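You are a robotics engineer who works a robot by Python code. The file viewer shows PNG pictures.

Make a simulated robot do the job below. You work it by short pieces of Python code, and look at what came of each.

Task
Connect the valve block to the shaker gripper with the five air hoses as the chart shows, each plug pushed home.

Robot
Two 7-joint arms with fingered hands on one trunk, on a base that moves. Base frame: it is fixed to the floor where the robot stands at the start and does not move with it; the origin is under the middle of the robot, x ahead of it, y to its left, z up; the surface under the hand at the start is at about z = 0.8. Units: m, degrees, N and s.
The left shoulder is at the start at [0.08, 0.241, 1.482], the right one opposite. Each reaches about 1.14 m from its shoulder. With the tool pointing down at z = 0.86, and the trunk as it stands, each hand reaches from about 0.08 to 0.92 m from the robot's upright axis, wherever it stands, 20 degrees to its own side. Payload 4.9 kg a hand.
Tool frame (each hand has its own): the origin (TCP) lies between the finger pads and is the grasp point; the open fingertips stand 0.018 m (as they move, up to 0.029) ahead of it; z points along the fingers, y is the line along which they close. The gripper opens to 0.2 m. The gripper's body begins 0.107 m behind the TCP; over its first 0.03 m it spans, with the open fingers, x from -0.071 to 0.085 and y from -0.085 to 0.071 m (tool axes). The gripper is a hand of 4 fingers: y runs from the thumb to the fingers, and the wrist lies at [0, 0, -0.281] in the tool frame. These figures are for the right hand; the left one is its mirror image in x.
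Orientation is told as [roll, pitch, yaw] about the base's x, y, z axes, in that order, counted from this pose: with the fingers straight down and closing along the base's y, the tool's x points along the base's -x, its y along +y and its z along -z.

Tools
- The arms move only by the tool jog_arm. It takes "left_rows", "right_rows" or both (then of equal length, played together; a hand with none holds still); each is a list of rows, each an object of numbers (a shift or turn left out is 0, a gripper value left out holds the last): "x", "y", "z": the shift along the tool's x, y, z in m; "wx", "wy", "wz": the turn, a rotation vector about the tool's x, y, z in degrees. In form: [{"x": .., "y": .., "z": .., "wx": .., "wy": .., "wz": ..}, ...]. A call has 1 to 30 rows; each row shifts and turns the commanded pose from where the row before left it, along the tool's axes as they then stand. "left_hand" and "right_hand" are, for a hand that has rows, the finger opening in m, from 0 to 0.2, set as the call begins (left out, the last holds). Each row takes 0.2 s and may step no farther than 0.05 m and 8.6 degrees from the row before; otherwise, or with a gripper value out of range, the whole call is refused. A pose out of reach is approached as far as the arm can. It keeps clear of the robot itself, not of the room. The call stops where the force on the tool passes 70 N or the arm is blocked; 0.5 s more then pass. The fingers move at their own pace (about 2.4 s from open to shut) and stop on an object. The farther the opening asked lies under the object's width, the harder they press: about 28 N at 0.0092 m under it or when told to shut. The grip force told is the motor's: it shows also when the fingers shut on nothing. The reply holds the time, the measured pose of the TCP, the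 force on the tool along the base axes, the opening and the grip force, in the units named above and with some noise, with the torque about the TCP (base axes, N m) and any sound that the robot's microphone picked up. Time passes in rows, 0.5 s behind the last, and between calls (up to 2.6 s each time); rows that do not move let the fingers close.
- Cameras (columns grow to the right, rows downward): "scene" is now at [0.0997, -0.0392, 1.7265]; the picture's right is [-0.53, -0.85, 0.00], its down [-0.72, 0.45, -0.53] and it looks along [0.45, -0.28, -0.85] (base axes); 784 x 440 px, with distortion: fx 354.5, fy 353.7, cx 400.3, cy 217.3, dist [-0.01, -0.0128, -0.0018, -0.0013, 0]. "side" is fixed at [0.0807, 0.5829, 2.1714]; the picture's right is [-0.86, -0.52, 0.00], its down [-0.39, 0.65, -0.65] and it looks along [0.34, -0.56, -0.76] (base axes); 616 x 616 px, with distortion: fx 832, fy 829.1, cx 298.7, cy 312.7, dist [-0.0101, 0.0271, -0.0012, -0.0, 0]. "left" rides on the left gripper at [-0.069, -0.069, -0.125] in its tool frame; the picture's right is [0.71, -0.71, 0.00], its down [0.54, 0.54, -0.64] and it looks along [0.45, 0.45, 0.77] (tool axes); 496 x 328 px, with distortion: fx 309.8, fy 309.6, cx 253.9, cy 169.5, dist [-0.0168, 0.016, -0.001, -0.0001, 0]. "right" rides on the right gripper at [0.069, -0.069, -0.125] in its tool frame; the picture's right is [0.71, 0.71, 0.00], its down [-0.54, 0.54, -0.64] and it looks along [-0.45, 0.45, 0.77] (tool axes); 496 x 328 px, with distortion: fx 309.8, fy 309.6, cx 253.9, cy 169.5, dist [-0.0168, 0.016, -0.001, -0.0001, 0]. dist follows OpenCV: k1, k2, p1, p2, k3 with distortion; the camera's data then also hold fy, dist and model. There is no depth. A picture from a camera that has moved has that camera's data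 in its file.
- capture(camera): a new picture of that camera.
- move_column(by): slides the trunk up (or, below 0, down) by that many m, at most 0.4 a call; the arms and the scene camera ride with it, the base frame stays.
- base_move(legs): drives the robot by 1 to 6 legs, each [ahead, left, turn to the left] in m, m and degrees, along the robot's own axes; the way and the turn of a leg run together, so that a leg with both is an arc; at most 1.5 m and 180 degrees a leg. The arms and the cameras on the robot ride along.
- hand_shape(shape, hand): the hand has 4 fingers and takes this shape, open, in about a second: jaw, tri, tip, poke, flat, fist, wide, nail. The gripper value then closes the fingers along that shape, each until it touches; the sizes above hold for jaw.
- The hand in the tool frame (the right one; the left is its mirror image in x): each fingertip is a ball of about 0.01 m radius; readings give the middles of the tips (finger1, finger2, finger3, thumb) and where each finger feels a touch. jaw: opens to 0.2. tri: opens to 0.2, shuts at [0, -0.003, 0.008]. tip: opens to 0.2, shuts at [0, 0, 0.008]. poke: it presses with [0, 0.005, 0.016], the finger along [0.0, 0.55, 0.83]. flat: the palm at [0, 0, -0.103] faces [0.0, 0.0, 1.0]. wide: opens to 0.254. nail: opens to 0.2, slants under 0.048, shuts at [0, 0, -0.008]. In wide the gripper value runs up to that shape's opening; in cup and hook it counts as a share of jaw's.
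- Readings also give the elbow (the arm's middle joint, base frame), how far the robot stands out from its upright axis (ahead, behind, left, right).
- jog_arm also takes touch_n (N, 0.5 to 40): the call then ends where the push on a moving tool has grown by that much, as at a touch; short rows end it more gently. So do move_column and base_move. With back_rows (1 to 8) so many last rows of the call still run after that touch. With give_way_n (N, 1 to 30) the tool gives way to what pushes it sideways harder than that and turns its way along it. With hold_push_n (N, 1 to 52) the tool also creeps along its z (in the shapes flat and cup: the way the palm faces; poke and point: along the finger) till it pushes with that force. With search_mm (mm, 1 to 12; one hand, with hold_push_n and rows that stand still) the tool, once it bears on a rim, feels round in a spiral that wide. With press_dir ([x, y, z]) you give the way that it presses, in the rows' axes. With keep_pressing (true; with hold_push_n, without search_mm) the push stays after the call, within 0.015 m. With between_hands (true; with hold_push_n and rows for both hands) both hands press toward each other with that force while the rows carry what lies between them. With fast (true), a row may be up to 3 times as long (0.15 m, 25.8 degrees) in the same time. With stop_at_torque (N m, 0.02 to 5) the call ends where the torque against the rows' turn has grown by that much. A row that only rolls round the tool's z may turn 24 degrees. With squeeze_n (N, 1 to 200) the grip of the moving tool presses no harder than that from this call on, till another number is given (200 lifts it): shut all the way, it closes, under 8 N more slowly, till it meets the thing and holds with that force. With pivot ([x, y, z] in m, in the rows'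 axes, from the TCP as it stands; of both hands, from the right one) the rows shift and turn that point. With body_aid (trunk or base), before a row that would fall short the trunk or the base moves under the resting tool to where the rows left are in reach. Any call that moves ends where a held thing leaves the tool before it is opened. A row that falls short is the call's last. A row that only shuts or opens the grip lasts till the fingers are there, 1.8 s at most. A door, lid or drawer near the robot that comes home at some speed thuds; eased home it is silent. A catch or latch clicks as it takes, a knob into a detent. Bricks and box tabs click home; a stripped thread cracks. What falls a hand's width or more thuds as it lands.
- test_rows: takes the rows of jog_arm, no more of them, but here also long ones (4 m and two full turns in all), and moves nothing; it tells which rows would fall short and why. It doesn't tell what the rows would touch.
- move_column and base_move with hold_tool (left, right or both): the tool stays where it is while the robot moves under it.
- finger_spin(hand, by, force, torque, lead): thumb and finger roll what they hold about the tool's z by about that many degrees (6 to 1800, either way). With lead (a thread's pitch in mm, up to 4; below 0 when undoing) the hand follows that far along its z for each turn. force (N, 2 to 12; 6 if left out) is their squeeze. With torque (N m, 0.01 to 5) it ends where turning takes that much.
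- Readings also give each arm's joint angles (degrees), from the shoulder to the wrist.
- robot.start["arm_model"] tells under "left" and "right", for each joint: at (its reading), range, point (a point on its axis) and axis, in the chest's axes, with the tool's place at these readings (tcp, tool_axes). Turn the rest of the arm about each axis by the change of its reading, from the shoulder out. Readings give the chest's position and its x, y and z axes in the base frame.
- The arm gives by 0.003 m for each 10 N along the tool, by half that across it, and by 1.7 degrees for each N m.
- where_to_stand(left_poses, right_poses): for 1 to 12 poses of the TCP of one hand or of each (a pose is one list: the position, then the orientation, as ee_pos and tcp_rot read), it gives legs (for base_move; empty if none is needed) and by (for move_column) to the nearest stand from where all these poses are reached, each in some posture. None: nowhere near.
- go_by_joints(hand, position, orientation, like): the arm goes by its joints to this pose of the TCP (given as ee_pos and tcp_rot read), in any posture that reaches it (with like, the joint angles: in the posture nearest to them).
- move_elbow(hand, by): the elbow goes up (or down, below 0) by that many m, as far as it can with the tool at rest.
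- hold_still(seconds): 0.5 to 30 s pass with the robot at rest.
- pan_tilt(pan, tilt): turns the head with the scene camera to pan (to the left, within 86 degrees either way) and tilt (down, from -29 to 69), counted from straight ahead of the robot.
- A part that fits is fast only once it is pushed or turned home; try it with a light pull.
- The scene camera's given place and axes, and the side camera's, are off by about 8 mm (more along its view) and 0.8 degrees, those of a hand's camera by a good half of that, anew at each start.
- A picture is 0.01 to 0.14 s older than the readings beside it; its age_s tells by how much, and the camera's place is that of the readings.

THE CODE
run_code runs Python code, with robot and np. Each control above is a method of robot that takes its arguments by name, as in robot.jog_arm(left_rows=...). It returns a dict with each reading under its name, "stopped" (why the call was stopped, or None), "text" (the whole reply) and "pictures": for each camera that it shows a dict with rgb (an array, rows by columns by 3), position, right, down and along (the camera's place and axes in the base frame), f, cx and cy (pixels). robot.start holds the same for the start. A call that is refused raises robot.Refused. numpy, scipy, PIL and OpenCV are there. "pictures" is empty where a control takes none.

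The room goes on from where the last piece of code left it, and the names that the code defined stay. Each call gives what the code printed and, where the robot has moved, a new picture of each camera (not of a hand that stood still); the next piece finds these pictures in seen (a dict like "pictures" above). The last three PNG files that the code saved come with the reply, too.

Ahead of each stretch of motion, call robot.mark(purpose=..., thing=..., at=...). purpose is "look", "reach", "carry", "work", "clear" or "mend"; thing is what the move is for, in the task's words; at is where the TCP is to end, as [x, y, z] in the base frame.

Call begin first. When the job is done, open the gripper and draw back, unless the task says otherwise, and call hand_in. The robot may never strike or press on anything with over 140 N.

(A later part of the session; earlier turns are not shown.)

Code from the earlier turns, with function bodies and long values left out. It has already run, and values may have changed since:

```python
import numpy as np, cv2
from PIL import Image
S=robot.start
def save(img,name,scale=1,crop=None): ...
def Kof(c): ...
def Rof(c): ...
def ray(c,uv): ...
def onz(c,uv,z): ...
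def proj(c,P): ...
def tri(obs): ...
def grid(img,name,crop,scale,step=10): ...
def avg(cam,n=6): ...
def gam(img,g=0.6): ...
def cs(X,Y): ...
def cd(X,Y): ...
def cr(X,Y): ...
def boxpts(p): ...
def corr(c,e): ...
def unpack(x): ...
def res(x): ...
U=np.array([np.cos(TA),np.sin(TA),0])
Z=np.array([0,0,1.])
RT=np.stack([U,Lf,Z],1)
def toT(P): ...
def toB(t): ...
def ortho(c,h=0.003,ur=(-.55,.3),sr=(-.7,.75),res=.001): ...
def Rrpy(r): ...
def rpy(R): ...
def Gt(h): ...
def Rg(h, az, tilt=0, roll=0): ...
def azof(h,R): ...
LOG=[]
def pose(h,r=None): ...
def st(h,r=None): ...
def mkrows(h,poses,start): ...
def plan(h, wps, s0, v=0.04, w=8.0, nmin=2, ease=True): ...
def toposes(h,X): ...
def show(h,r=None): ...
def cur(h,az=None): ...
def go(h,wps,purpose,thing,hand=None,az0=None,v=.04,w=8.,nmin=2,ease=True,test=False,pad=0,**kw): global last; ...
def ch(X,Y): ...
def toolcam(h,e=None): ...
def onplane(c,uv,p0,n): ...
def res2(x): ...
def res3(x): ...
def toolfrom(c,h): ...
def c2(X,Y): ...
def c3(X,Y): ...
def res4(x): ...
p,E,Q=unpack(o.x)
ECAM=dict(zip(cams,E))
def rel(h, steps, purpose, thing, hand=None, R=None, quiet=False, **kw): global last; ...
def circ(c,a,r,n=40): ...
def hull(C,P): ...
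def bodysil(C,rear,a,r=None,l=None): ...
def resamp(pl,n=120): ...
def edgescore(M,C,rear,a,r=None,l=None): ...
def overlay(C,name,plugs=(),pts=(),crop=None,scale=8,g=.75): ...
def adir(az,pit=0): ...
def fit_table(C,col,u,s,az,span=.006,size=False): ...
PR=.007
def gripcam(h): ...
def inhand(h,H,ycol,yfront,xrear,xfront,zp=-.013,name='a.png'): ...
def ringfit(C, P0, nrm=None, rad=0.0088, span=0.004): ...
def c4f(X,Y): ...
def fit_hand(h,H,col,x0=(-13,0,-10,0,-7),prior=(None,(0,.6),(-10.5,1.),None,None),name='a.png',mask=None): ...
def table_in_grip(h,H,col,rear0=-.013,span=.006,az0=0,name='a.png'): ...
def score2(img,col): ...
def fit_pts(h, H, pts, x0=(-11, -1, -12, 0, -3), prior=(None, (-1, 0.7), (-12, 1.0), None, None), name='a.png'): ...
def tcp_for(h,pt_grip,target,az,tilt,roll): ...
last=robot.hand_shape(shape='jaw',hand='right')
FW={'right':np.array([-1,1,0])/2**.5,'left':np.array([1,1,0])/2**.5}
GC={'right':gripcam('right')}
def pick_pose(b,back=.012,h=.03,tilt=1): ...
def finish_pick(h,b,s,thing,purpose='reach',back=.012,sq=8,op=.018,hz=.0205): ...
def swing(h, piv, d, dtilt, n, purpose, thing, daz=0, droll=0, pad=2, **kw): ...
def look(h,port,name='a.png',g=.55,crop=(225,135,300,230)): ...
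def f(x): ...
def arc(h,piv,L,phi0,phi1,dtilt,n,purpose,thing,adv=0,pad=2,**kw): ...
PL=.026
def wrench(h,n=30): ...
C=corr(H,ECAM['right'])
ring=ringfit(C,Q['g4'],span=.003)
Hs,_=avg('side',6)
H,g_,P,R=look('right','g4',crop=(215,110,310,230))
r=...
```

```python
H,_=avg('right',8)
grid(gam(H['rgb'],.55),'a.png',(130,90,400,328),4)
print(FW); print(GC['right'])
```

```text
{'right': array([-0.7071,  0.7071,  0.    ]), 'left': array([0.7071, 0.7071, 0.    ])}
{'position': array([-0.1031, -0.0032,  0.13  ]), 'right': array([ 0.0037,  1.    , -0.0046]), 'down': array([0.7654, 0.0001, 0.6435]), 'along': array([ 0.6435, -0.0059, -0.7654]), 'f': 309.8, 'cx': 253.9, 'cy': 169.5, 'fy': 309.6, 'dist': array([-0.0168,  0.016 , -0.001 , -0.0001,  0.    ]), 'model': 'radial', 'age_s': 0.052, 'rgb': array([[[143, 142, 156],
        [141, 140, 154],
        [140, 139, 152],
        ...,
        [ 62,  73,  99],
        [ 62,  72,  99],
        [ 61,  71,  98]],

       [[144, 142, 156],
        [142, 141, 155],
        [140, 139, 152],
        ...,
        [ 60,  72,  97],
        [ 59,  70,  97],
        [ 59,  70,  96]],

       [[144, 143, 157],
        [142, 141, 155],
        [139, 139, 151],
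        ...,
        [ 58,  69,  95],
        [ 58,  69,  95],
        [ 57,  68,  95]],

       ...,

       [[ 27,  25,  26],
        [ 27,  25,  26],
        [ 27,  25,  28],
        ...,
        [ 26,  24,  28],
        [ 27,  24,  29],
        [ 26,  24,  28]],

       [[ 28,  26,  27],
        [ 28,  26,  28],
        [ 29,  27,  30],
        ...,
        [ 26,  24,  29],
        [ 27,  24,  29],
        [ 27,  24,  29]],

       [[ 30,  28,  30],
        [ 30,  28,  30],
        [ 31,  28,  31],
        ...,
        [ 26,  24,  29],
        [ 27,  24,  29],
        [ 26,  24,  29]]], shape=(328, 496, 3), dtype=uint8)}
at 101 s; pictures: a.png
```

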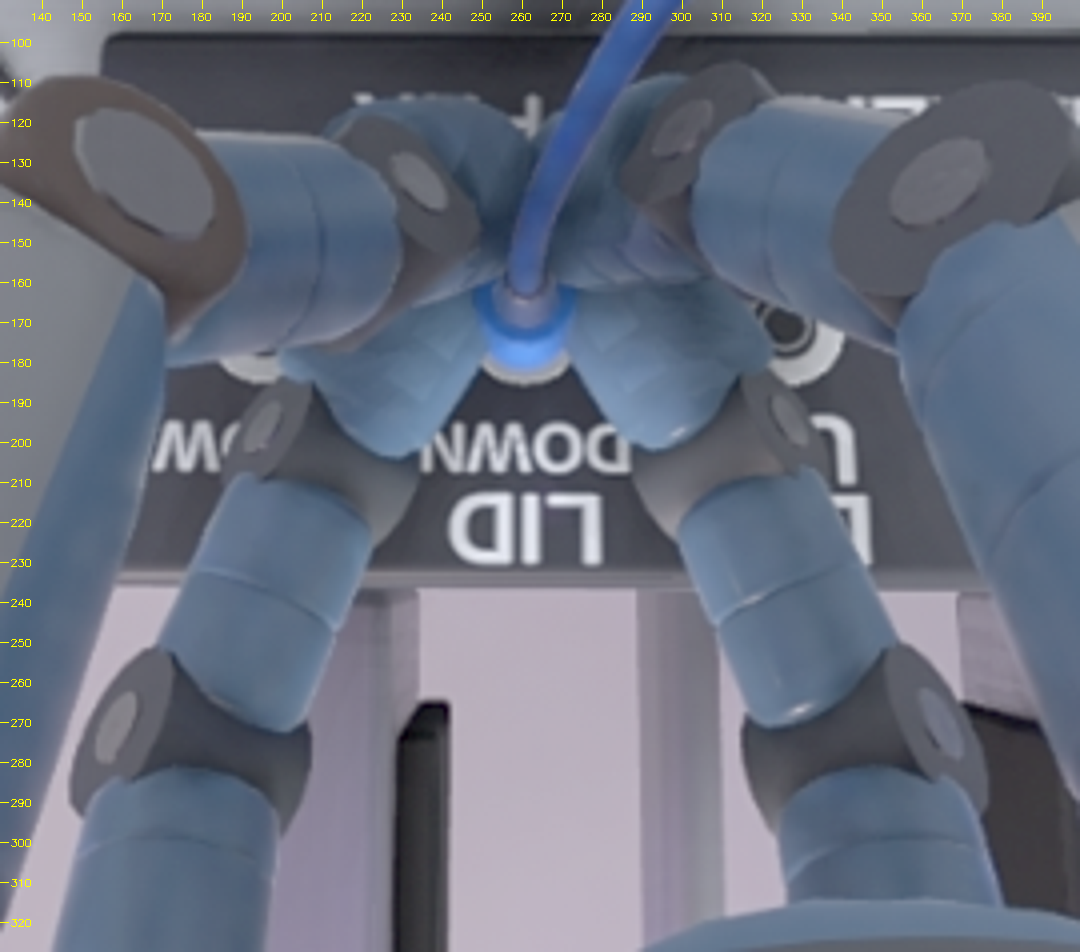

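```python
c=GC['right'];q=np.sqrt(.5)
# finger planes in the grip frame: side normal n (toward the camera side), offset = deflection + half width
for name,uv,n,defl in [('FL DIP',(327,194),(-q,q,0),.004),('FL PIP',(365.5,273),(-q,q,0),.002),('FR DIP',(195,196),(-q,-q,0),.003),('FR PIP',(158.5,271),(-q,-q,0),.0015),
                       ('RL DIP',(300,121),(-q,-q,0),0.),('RL PIP',(364.5,134.5),(-q,-q,0),0.),('RR DIP',(234,134),(-q,q,0),0.),('RR PIP',(165,133),(-q,q,0),0.)]:
    n=np.array(n);out=[]
    for w in (.008,.010,.012):
        p=onplane(c,uv,n*(w+defl),n)-n*w;out.append((p*1e3).round(1).tolist())
    print(name,out)
```

```text
FL DIP [[25.7, 31.3, 5.0], [22.9, 28.5, 9.3], [20.1, 25.8, 13.5]]
FL PIP [[44.1, 47.0, 43.5], [40.9, 43.7, 46.3], [37.6, 40.4, 49.2]]
FR DIP [[28.1, -32.3, 4.2], [25.6, -29.8, 8.2], [23.1, -27.3, 12.1]]
FR PIP [[45.9, -48.0, 41.4], [43.0, -45.1, 44.1], [40.0, -42.1, 46.8]]
RL DIP [[-22.8, 22.8, 6.5], [-23.6, 23.6, 10.2], [-24.4, 24.4, 13.8]]
RL PIP [[-39.2, 39.2, 42.3], [-39.5, 39.5, 44.9], [-39.8, 39.8, 47.5]]
RR DIP [[-18.8, -18.8, 11.2], [-19.9, -19.9, 15.0], [-21.0, -21.0, 18.8]]
RR PIP [[-39.6, -39.6, 42.0], [-40.0, -40.0, 44.8], [-40.5, -40.5, 47.6]]
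at 101 s; pictures: none, as the robot has not moved
```

```python
r=rel('right',[[-.002,0,.0003],[0,0,0],[0,0,0]],'work','light pull on the blue plug in LID DOWN')
Fu=(np.array(r['right_mean force'])@RT)[0];print('pull',Fu)
if Fu>2:
    s=st('right')
    r=go('right',[[s[0]-.012,s[1],s[2]+.004,0,36],[s[0]-.028,s[1]+.003,s[2]+.035,0,28],[-.085,-.29,.125,0,14],[-.09,-.21,.135,5,4]],'clear','blue plug in LID DOWN',hand=.04,v=.03,w=6)
    H,_=avg('right',6);grid(gam(H['rgb'],.7),'a.png',(0,0,496,328),2)
```

```text
right T [-0.031  -0.3448  0.0498  0.3321 38.7061 -0.2558] F(T) [ 3.9 -0.4 -2.7] M [-0.02  0.02 -0.03] open 0.0147 grip 11.7
  j [99.9, 68.1, -121.7, 85.2, 36.4, -24.8, -1.0] elbow [-0.545 -0.425  0.501] stopped None t 102.1
  tips(grip frame, mm) [[-7.4, 7.6, -3.2], [7.6, 13.4, -7.0], [8.7, -13.8, -7.8], [-7.4, -8.1, -5.4]]
   right_mean force [3.39, -1.8, -2.34]
   right_touch [[0.0053, 0.0033, 0.0055], [0.0003, 0.01, 0.0058], [-0.0107, 0.0007, 0.0075], [-0.0033, -0.0043, 0.0054]]
   right joints allow a turn about the tool's z of [190.0, -250.0]
pull 3.817445135130051
right T [-0.0924 -0.2109  0.1357  4.9678  4.2419  0.2805] F(T) [ 0.5 -0.2  0.2] M [ 0.    0.   -0.02] open 0.0413 grip 0.1
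  j [80.0, 89.0, -125.3, 95.8, 81.7, -51.3, -8.5] elbow [-0.4   -0.397  0.659] stopped None t 104.5
  tips(grip frame, mm) [[-20.3, 21.0, -8.2], [20.6, 21.6, -7.5], [21.0, -20.7, -7.2], [-21.3, -20.9, -8.1]]
   right joints allow a turn about the tool's z of [220.0, -160.0]
at 105 s; pictures: scene, right, side, a.png
```

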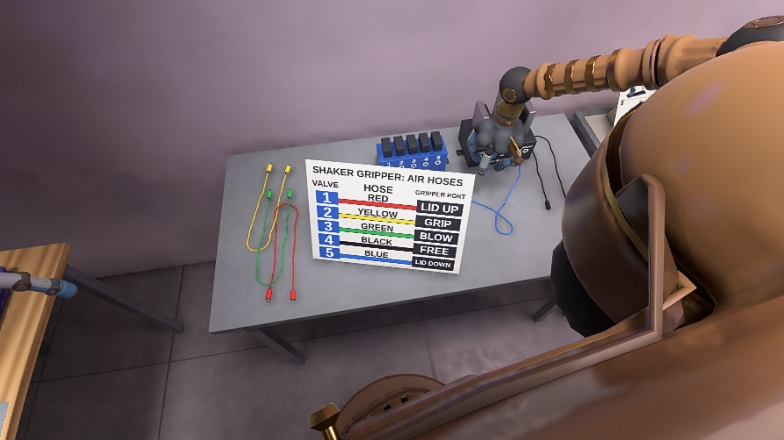

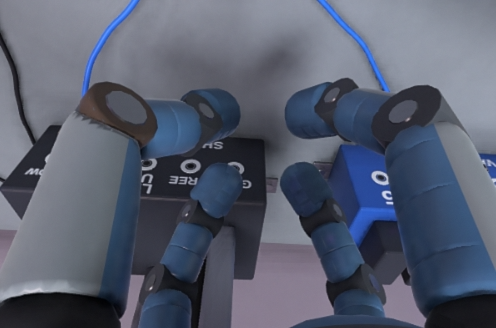

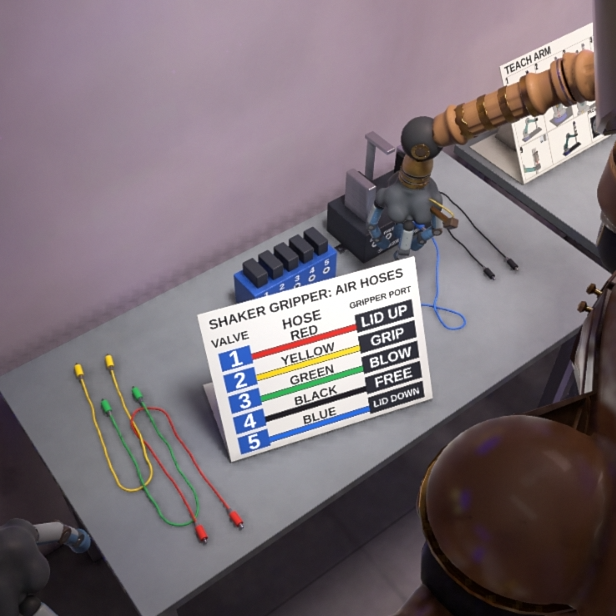

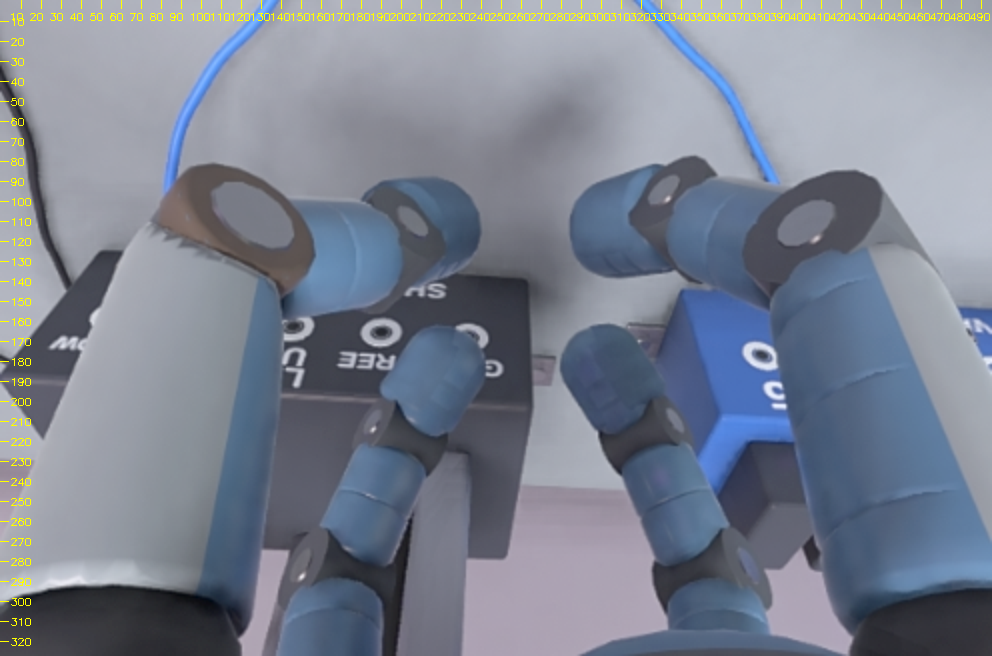

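```python
C=corr(H,ECAM['right'])
for uv in [(320,0),(340,20),(360,39),(372,62),(385,89)]:
    print(uv,toT(onz(C,uv,.8+.005)).round(4))
for p in [(-.037,-.066,.009),(-.012,-.059,.009),(-.06,-.07,.009),(-.08,-.07,.009)]:
    print(p,proj(C,toB(p))[0].round(1))
Hs,_=avg('side',6);Hc,_=avg('scene',6)
a=ortho(corr(Hs,ECAM['side']),ur=(-.45,.15),sr=(-.6,.2));b=ortho(corr(Hc,ECAM['scene']),ur=(-.45,.15),sr=(-.6,.2))
Image.fromarray(np.vstack([gam(a,.8),gam(b,.8)])).save('b.png')
```

```text
(320, 0) [-0.1377 -0.1678  0.005 ]
(340, 20) [-0.1251 -0.149   0.005 ]
(360, 39) [-0.1122 -0.1288  0.005 ]
(372, 62) [-0.0941 -0.1124  0.005 ]
(385, 89) [-0.0702 -0.0916  0.005 ]
(-0.037, -0.066, 0.009) [398.7 123.4]
(-0.012, -0.059, 0.009) [395.4 143.5]
(-0.06, -0.07, 0.009) [404.7 102.8]
(-0.08, -0.07, 0.009) [414.2  83.3]
at 105 s; pictures: b.png
```

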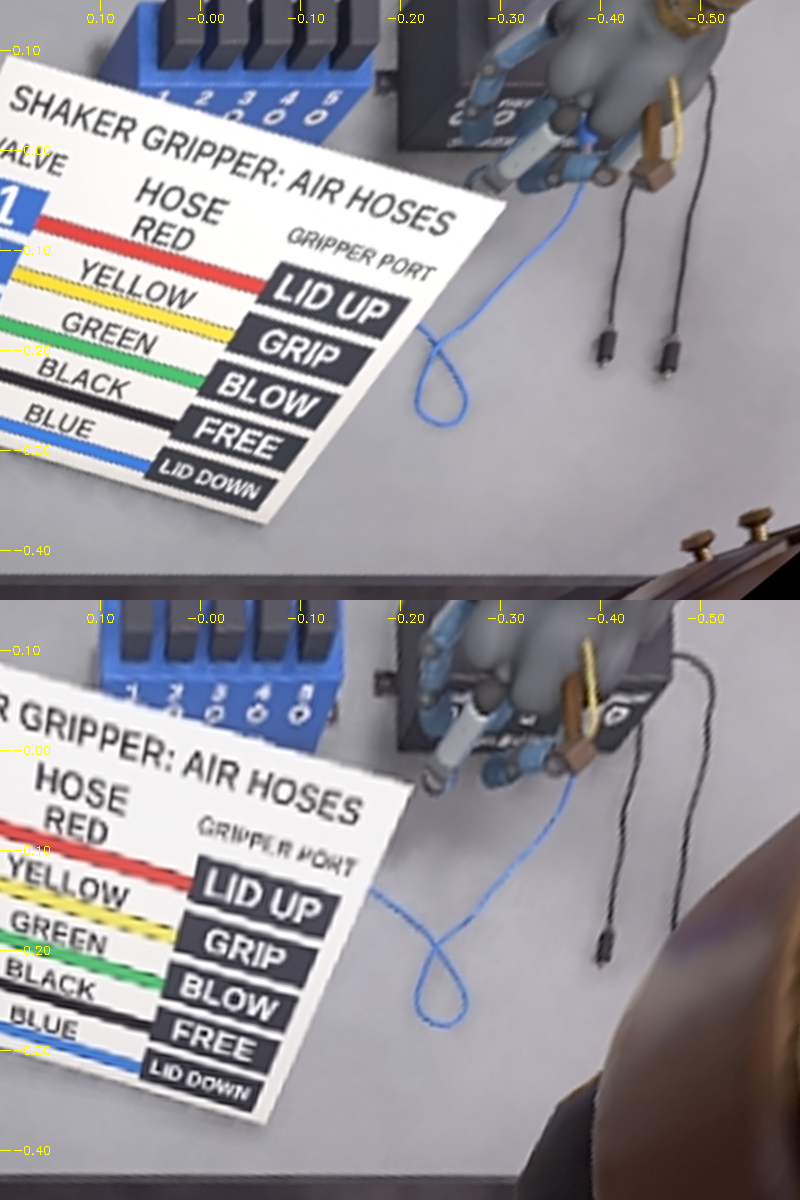

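```python
r=go('right',[[-.092,-.14,.095,25,2],[-.089,-.108,.045,40,1]],'reach','blue hose, to draw its plug away from the valve block',hand=.03,v=.03,w=7)
H,_=avg('right',6);C=corr(H,ECAM['right']);grid(gam(H['rgb'],.7),'a.png',(130,0,400,328),3)
```

```text
right T [-0.088  -0.1072  0.0463 39.8043  0.9899 -0.    ] F(T) [-0.4 -0.5 -0.8] M [0. 0. 0.] open 0.0302 grip 0.2
  j [67.5, 81.5, -128.5, 88.4, 80.0, -50.6, -35.3] elbow [-0.335 -0.323  0.589] stopped None t 106.6
  tips(grip frame, mm) [[-17.7, 17.7, -8.8], [18.0, 18.2, -8.6], [17.0, -17.3, -7.6], [-18.2, -17.5, -8.1]]
   right joints allow a turn about the tool's z of [250.0, -130.0]
at 107 s; pictures: scene, right, side, a.png
```

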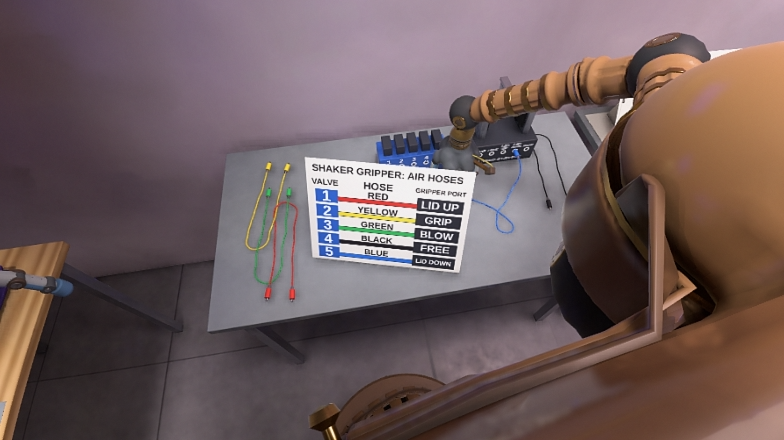

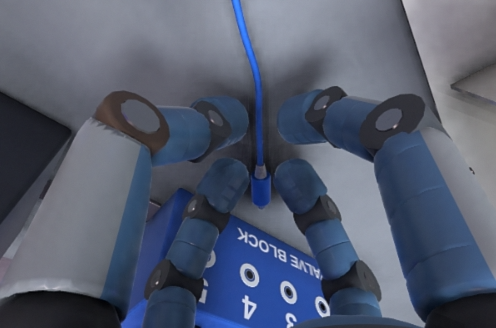

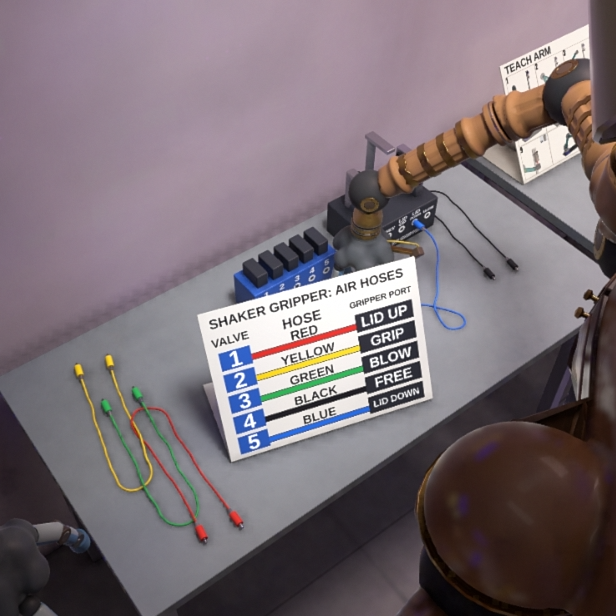

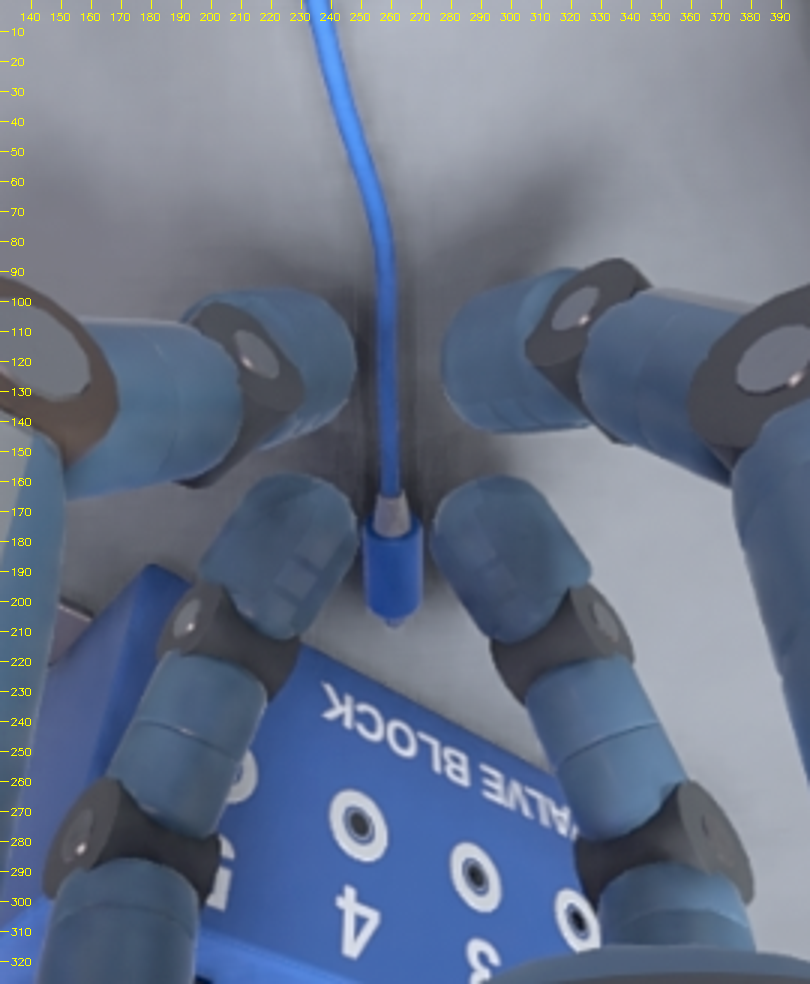

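```python
b,c,s=table_in_grip('right',H,'blue',rear0=.036,span=.008)
print(b)
print(toT(onz(C,(232,214),.8025)),toT(onz(C,(318,258),.8025)),toT(onz(C,(181,187),.8025)))
```

```text
plug rear u,s,az [-53.93 -79.42  41.3 ] score 0.095
tool [-0.0874 -0.1073  0.0459 39.7781  0.9087 -0.0214] centre in grip frame [ 56.    0.3 -37.8] yaw 1.5
(np.float64(-0.053925735009971006), np.float64(-0.07941961229853632), np.float64(41.30021575801911))
[-0.0008 -0.0653  0.0025] [-0.0024  0.0385  0.0025] [-0.0008 -0.1146  0.0025]
at 107 s; pictures: a.png
```

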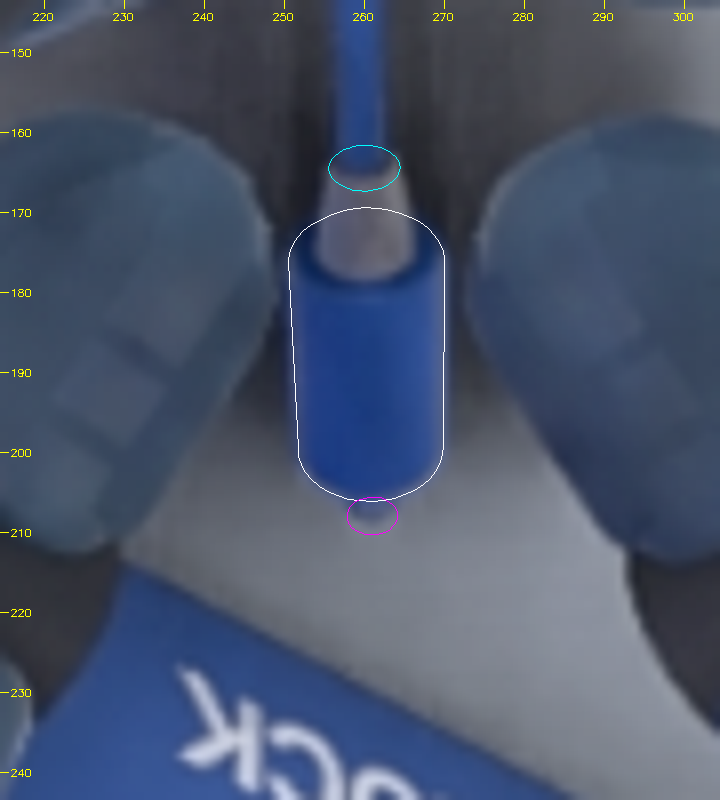

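```python
s=st('right');dh=.0205-s[2]
f=adir(41)*.004
rel('right',[[f[0]*.5,f[1]*.5,dh*.3,.5],[f[0]*.5,f[1]*.5,dh*.35,.5],[0,0,dh*.25],[0,0,dh*.1]],'reach','blue hose, to draw its plug away from the valve block')
r=rel('right',[[0,0,0],[0,0,0],[0,0,-.001],[0,0,-.001],[0,0,0],[0,0,0]],'reach','blue hose, to draw its plug away from the valve block',hand=.002,squeeze_n=4)
H,_=avg('right',4);grid(gam(H['rgb'],.6),'a.png',(190,70,330,260),5)
```

```text
right T [-0.084  -0.1045  0.0203 41.1076  1.0606 -0.3536] F(T) [ 0.1  1.1 -0.3] M [0.   0.02 0.02] open 0.0302 grip 0.0
  j [67.6, 77.5, -126.9, 85.0, 77.4, -51.7, -38.0] elbow [-0.341 -0.32   0.558] stopped None t 107.7
  tips(grip frame, mm) [[-17.7, 17.7, -8.8], [18.0, 18.2, -8.6], [17.0, -17.3, -7.6], [-18.2, -17.5, -8.1]]
   right joints allow a turn about the tool's z of [250.0, -130.0]
right T [-0.084  -0.1038  0.0224 41.108   1.1313 -0.2829] F(T) [-1.7  0.6 13.6] M [0.03 0.06 0.02] open 0.0 grip 3.8
  j [67.6, 77.6, -126.7, 85.1, 77.7, -51.8, -38.2] elbow [-0.341 -0.319  0.559] stopped None t 110.1
  tips(grip frame, mm) [[-5.4, 5.6, -12.6], [7.2, 6.4, -13.0], [7.4, -7.8, -13.1], [-8.3, -8.2, -13.5]]
   right_mean force [-0.67, 1.25, 13.31]
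   right_touch [None, [0.0011, 0.0083, 0.0167], None, None]
   right joints allow a turn about the tool's z of [250.0, -130.0]
at 110 s; pictures: scene, right, side, a.png
```

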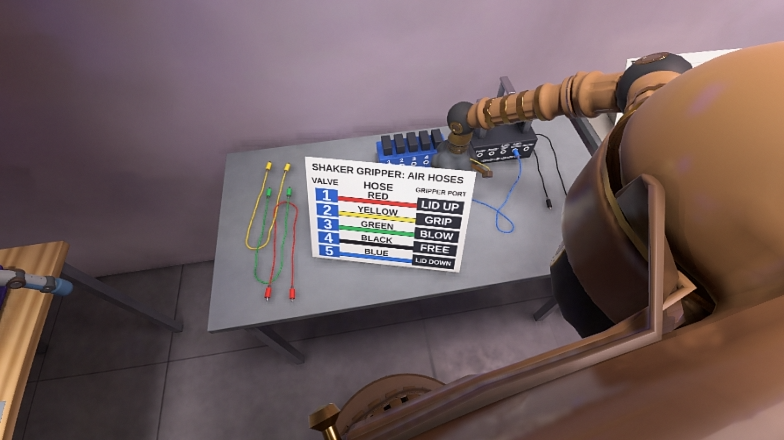

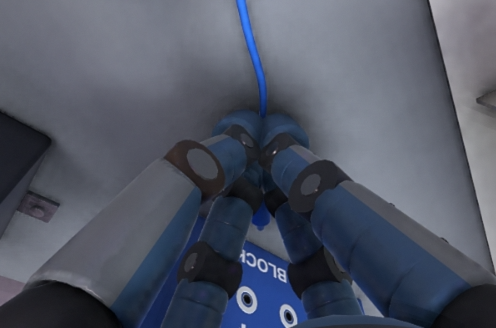

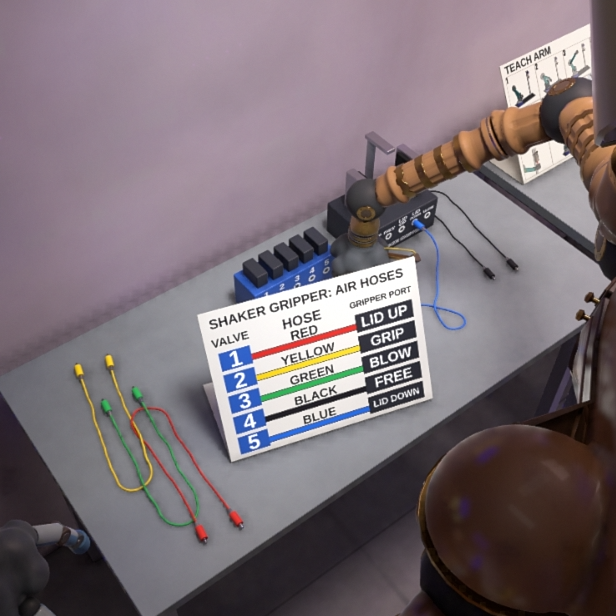

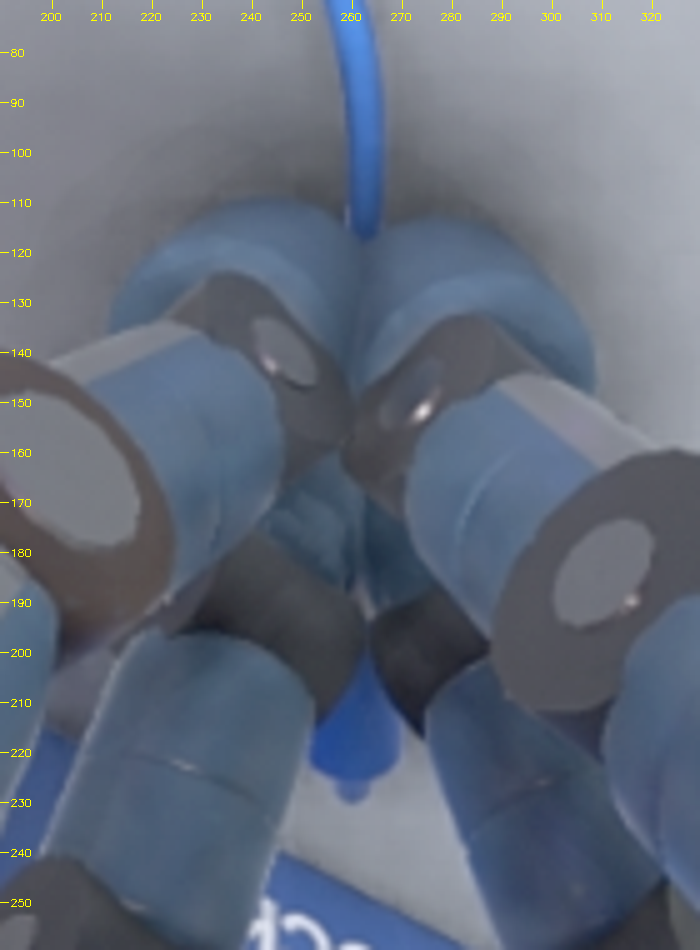

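```python
r=rel('right',[[0,0,.0025],[-.005,-.002,0,-2],[-.007,-.002,0,-3],[-.007,-.002,0,-3],[-.005,-.001,0,-2],[0,0,0]],'carry','blue hose, drawing its plug away from the valve block')
H,_=avg('right',4);grid(gam(H['rgb'],.6),'a.png',(190,70,330,260),5)
```

```text
right T [-0.1094 -0.1109  0.0228 31.1086  1.2728 -0.1415] F(T) [1.9 0.8 5.4] M [ 0.09 -0.03 -0.04] open 0.0 grip 3.8
  j [70.9, 77.6, -127.2, 89.7, 73.9, -52.5, -25.7] elbow [-0.357 -0.339  0.56 ] stopped None t 111.5
  tips(grip frame, mm) [[-6.2, 6.4, -12.1], [7.2, 6.4, -13.0], [5.8, -6.2, -13.1], [-7.2, -7.4, -11.5]]
   right joints allow a turn about the tool's z of [240.0, -150.0]
at 111 s; pictures: scene, right, side, a.png
```

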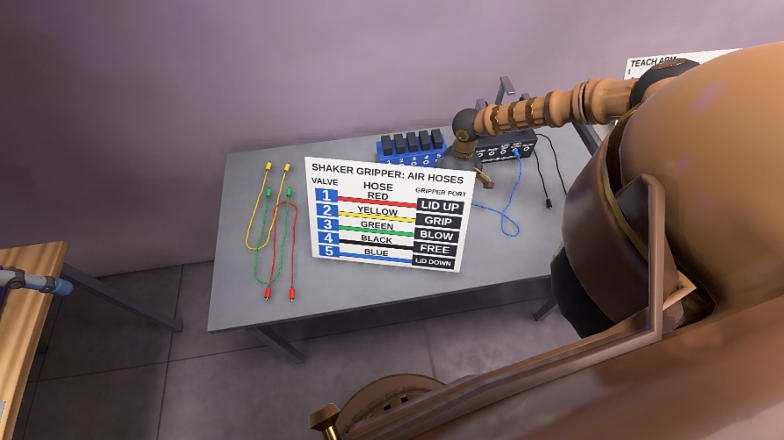

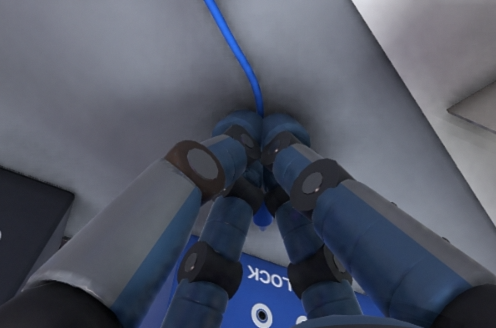

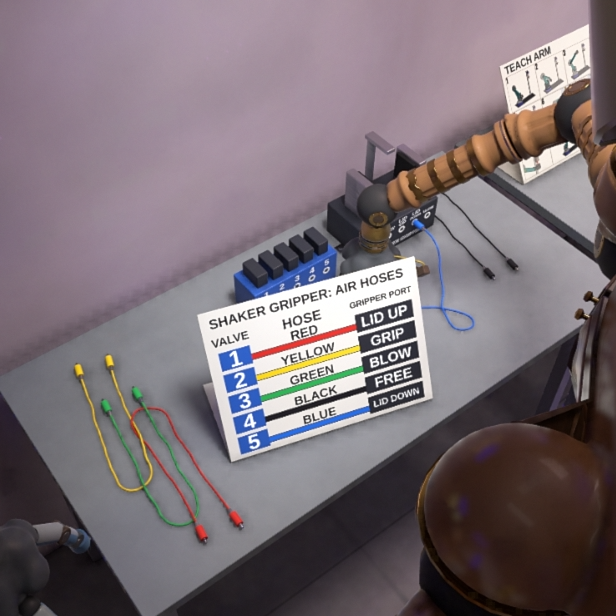

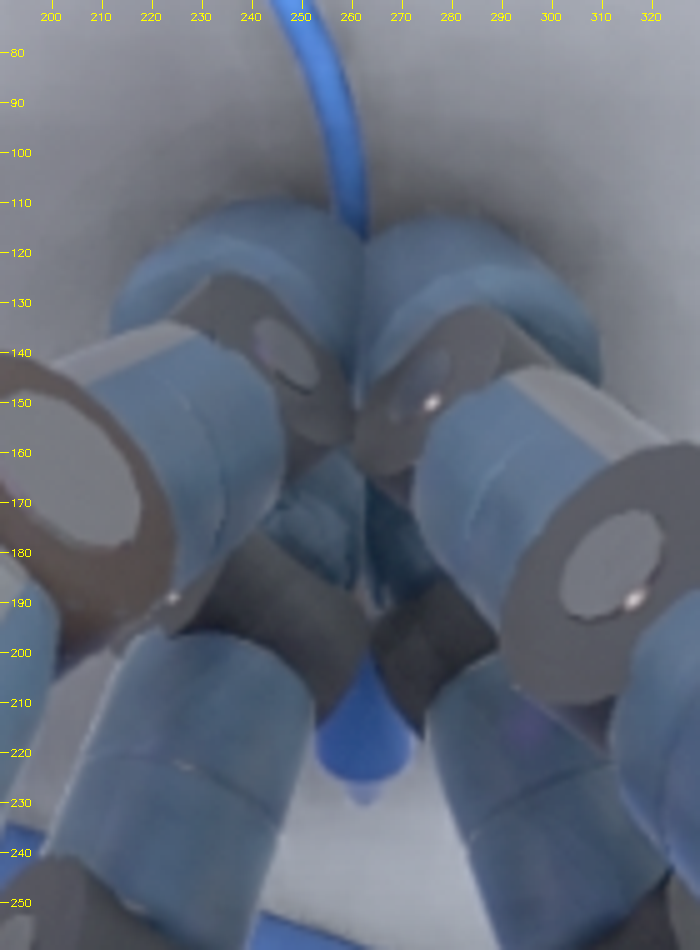

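```python
s=st('right');f=adir(32)
r=rel('right',[[0,0,.003],[0,0,.004],list(f*.006+[0,0,.001]),list(f*.010),list(f*.009),list(f*.005+[0,0,-.001])],'reach','blue plug for valve 5',hand=.031)
H,_=avg('right',6)
b,c,s=table_in_grip('right',H,'blue',rear0=.009,span=.006)
```

```text
right T [-0.0835 -0.0954  0.0265 31.2055  1.0606 -0.0708] F(T) [ 0.6  0.3 -0.2] M [-0.03 -0.02 -0.03] open 0.0306 grip 0.1
  j [67.5, 76.8, -125.6, 85.5, 76.3, -53.3, -27.4] elbow [-0.343 -0.319  0.56 ] stopped None t 113.2
  tips(grip frame, mm) [[-17.3, 17.2, -8.7], [18.1, 18.2, -7.8], [17.5, -17.4, -7.6], [-17.7, -17.1, -8.0]]
   right joints allow a turn about the tool's z of [240.0, -140.0]
plug rear u,s,az [-76.48 -90.03  37.74] score 0.066
tool [-0.0828 -0.0955  0.0279 31.3257  1.0878 -0.1986] centre in grip frame [ 20.8   2.9 -19.3] yaw 6.4
at 113 s; pictures: scene, right, side, a.png
```

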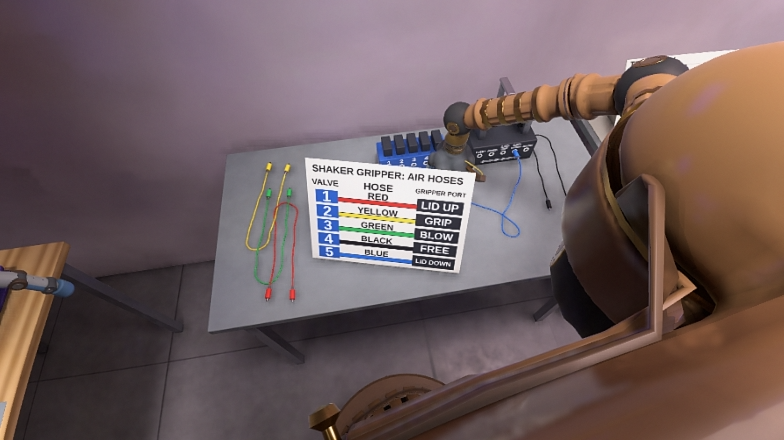

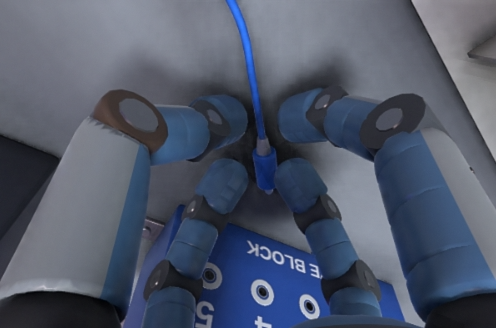

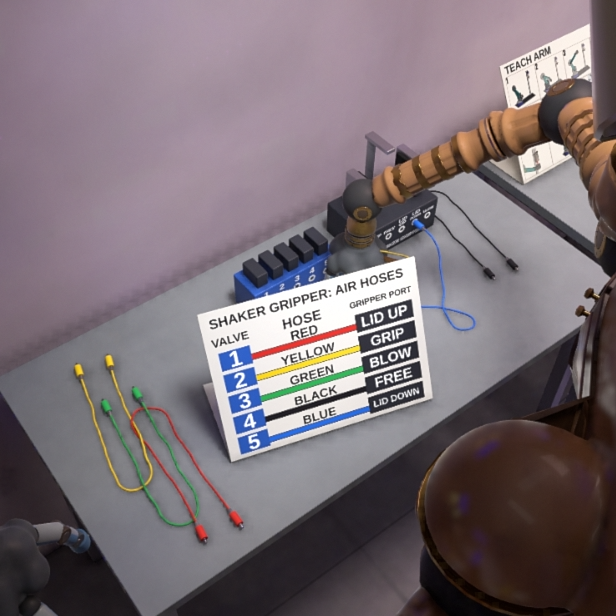

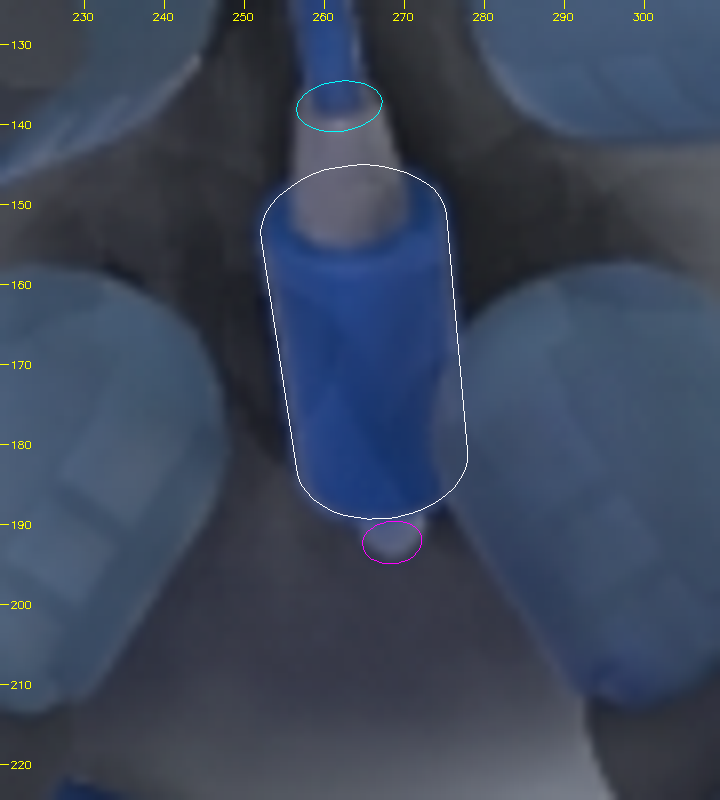

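```python
def touches(h,r=None):
    r=r or last
    return [None if x is None else (np.array(x)@Gt(h)*1000).round(1).tolist() for x in r.get(h+'_touch',[None]*4)]
def show(h,r=None):
    r=r or last
    F=r.get(h+'_mean force',r[h+'_force'])
    print(h,'T',st(h,r).round(4),'F(T)',(np.array(F)@RT).round(1),'mean' if h+'_mean force' in r else '','M',(np.array(r[h+'_moment'])@RT).round(2),'open',r[h+'_opening'],'grip',r[h+'_gripper_force'])
    print('  j',r[h+'_joint angles'],'elbow',toT(r[h+'_elbow']).round(3),'stopped',r['stopped'],'t',r['time_s'],'HEARD '+str(r['heard']) if 'heard' in r else '')
    print('  tips',(np.array(r[h+'_fingertips'])@Gt(h)*1000).round(1).tolist());print('  touch',touches(h,r))
    for k in r:
        if k not in S and not k.startswith(('left','right')) and k!='heard': print('  ',k,r[k])
t=np.array([b[0],b[1],0])-adir(b[2])*.0055;d=np.r_[t[:2]-s[:2],.0205-s[2]];da=b[2]-s[3]-1
rel('right',[[d[0]*.7,d[1]*.7,d[2]*.4,da*.7],[d[0]*.3,d[1]*.3,d[2]*.4,da*.3],[0,0,d[2]*.2]],'reach','blue plug for valve 5')
r=rel('right',[[0,0,0]]*5,'reach','blue plug for valve 5',hand=.017,squeeze_n=4)
H,_=avg('right',4);grid(gam(H['rgb'],.6),'a.png',(215,110,310,230),8)
```

```text
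right T [-0.081  -0.0947  0.02   36.2031  0.8485 -0.    ] F(T) [ 0.1  0.1 -0.3]  M [0. 0. 0.] open 0.0306 grip 0.2
  j [66.8, 76.2, -125.7, 84.1, 76.8, -53.0, -33.1] elbow [-0.337 -0.316  0.553] stopped None t 114.0 
  tips [[-17.3, 17.2, -8.7], [18.1, 18.2, -7.8], [17.5, -17.4, -7.6], [-17.7, -17.1, -8.0]]
  touch [None, None, None, None]
right T [-0.081  -0.0947  0.0201 36.2042  0.9192 -0.0707] F(T) [ 0.2 -0.2 -0. ] mean M [-0.   -0.02  0.01] open 0.0202 grip 3.7
  j [66.8, 76.2, -125.7, 84.1, 76.8, -52.9, -33.0] elbow [-0.337 -0.316  0.553] stopped None t 115.6 
  tips [[-9.8, 9.4, -5.8], [11.7, 14.2, -6.9], [11.9, -13.9, -7.7], [-11.6, -11.0, -6.3]]
  touch [None, [11.2, 5.8, -10.1], [10.3, -6.3, -10.3], None]
at 116 s; pictures: scene, right, side, a.png
```

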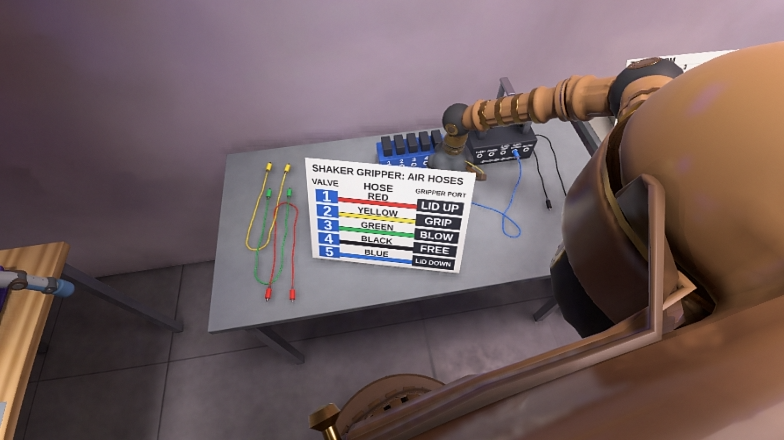

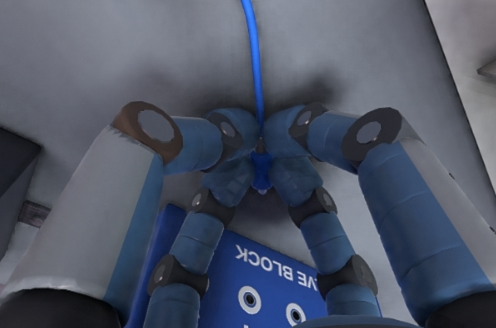

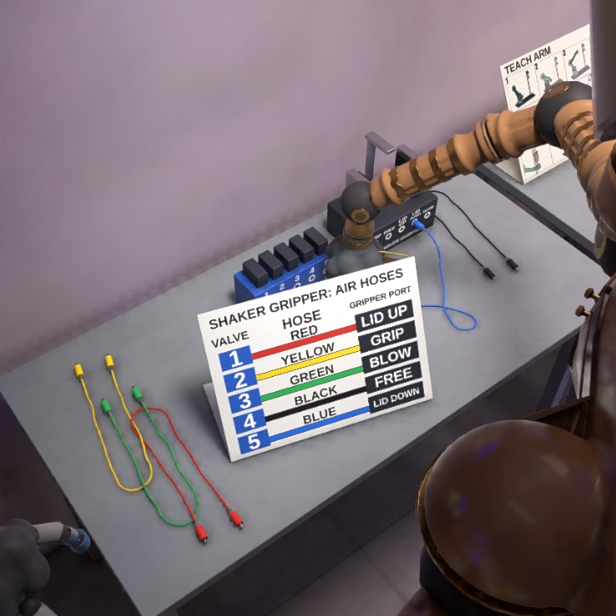

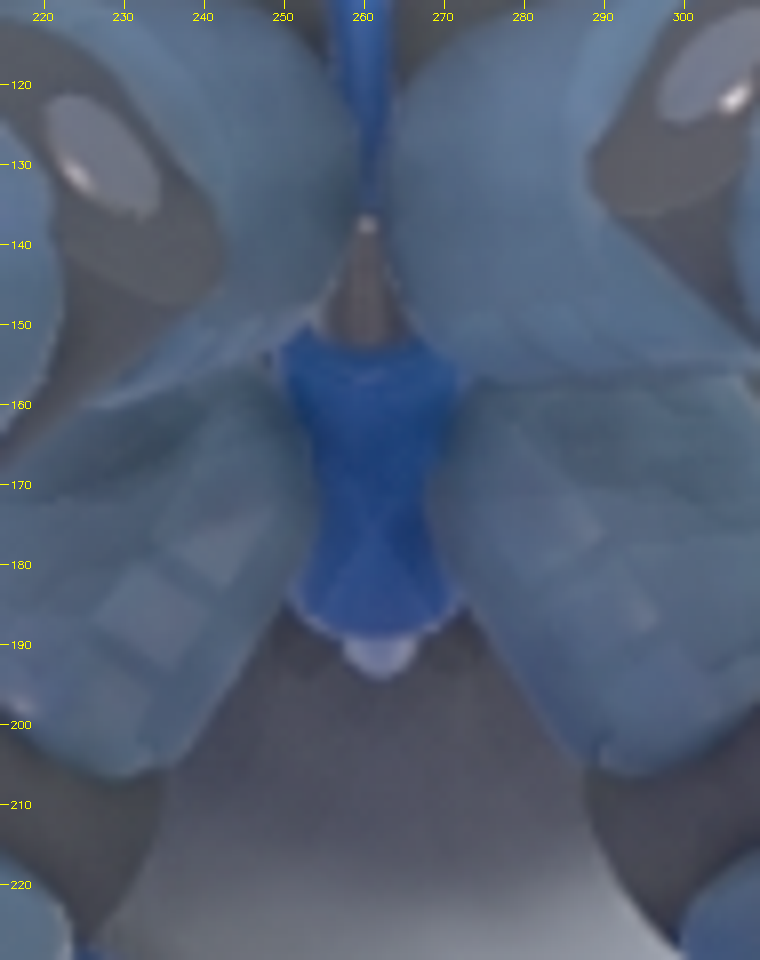

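```python
r=rel('right',[[0,0,-.0015],[0,0,-.0015],[0,0,-.0015],[0,0,0],[0,0,0]],'reach','blue plug for valve 5')
H,_=avg('right',4);grid(gam(H['rgb'],.6),'a.png',(215,110,310,230),8)
```

```text
right T [-0.0817 -0.0931  0.0191 36.3042  0.9192 -0.0707] F(T) [-0.1  0.6  4.6] mean M [ 0.04 -0.02  0.  ] open 0.02 grip 3.7
  j [66.7, 75.9, -125.7, 83.8, 76.6, -52.8, -33.2] elbow [-0.34  -0.313  0.552] stopped None t 116.7 
  tips [[-9.8, 9.4, -5.8], [10.3, 12.8, -7.4], [11.7, -13.8, -6.9], [-11.6, -11.0, -6.3]]
  touch [[-7.1, 2.8, -10.3], [10.7, 6.2, -9.1], [10.8, -6.0, -8.8], [-8.7, -3.9, -10.6]]
at 117 s; pictures: scene, side, a.png
```

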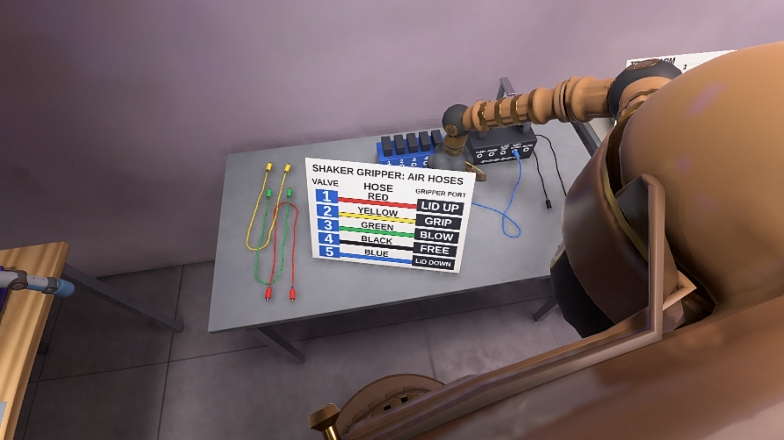

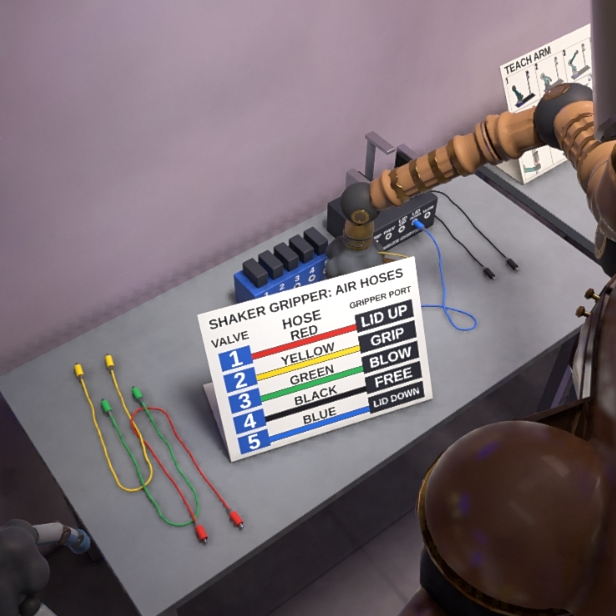

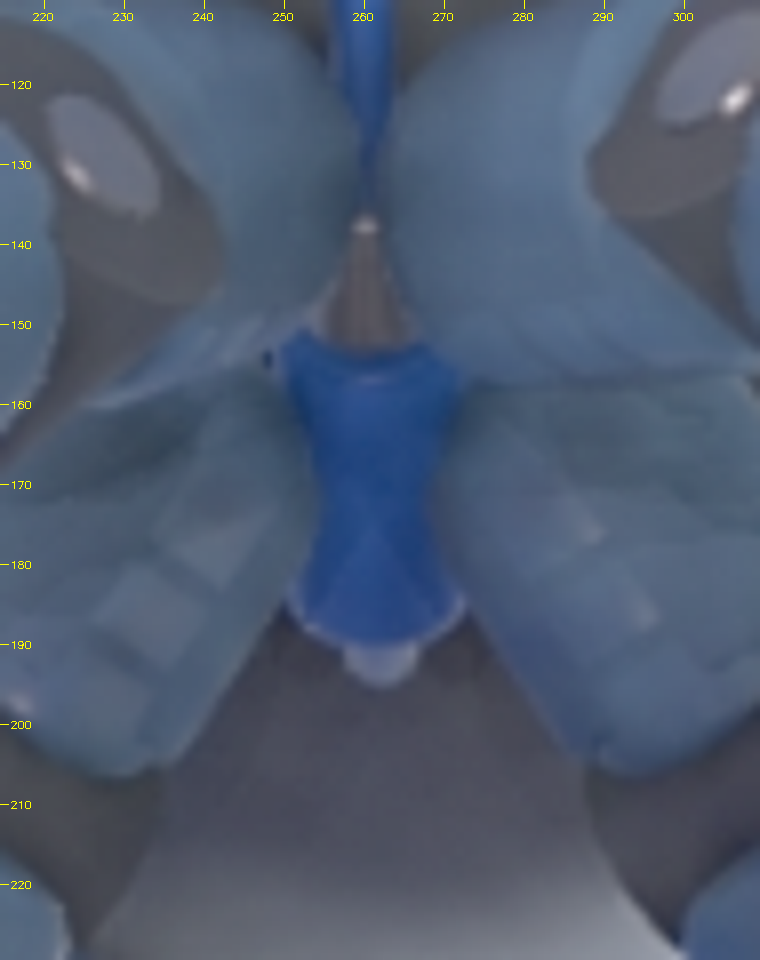

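```python
for zp in (-.009,-.0105,-.012): rear,a=inhand('right',H,153,190,260.3,261.7,zp,name=None)
rear,a=inhand('right',H,153,190,260.3,261.7,-.0105)
P,R=toolfrom(H,'right');print(toT(P))
```

```text
in hand: rear [-1.7 -0.8 -9.1] yaw,pitch [2.3 0.7] tip [33.3  0.7 -8.6]
in hand: rear [ -0.4  -0.7 -10.7] yaw,pitch [2.4 1.6] tip [34.5  0.7 -9.7]
in hand: rear [  0.8  -0.7 -12.3] yaw,pitch [2.4 2.5] tip [ 35.8   0.8 -10.7]
in hand: rear [ -0.4  -0.7 -10.7] yaw,pitch [2.4 1.6] tip [34.5  0.7 -9.7]
[-0.081  -0.0942  0.0182]
at 117 s; pictures: a.png
```

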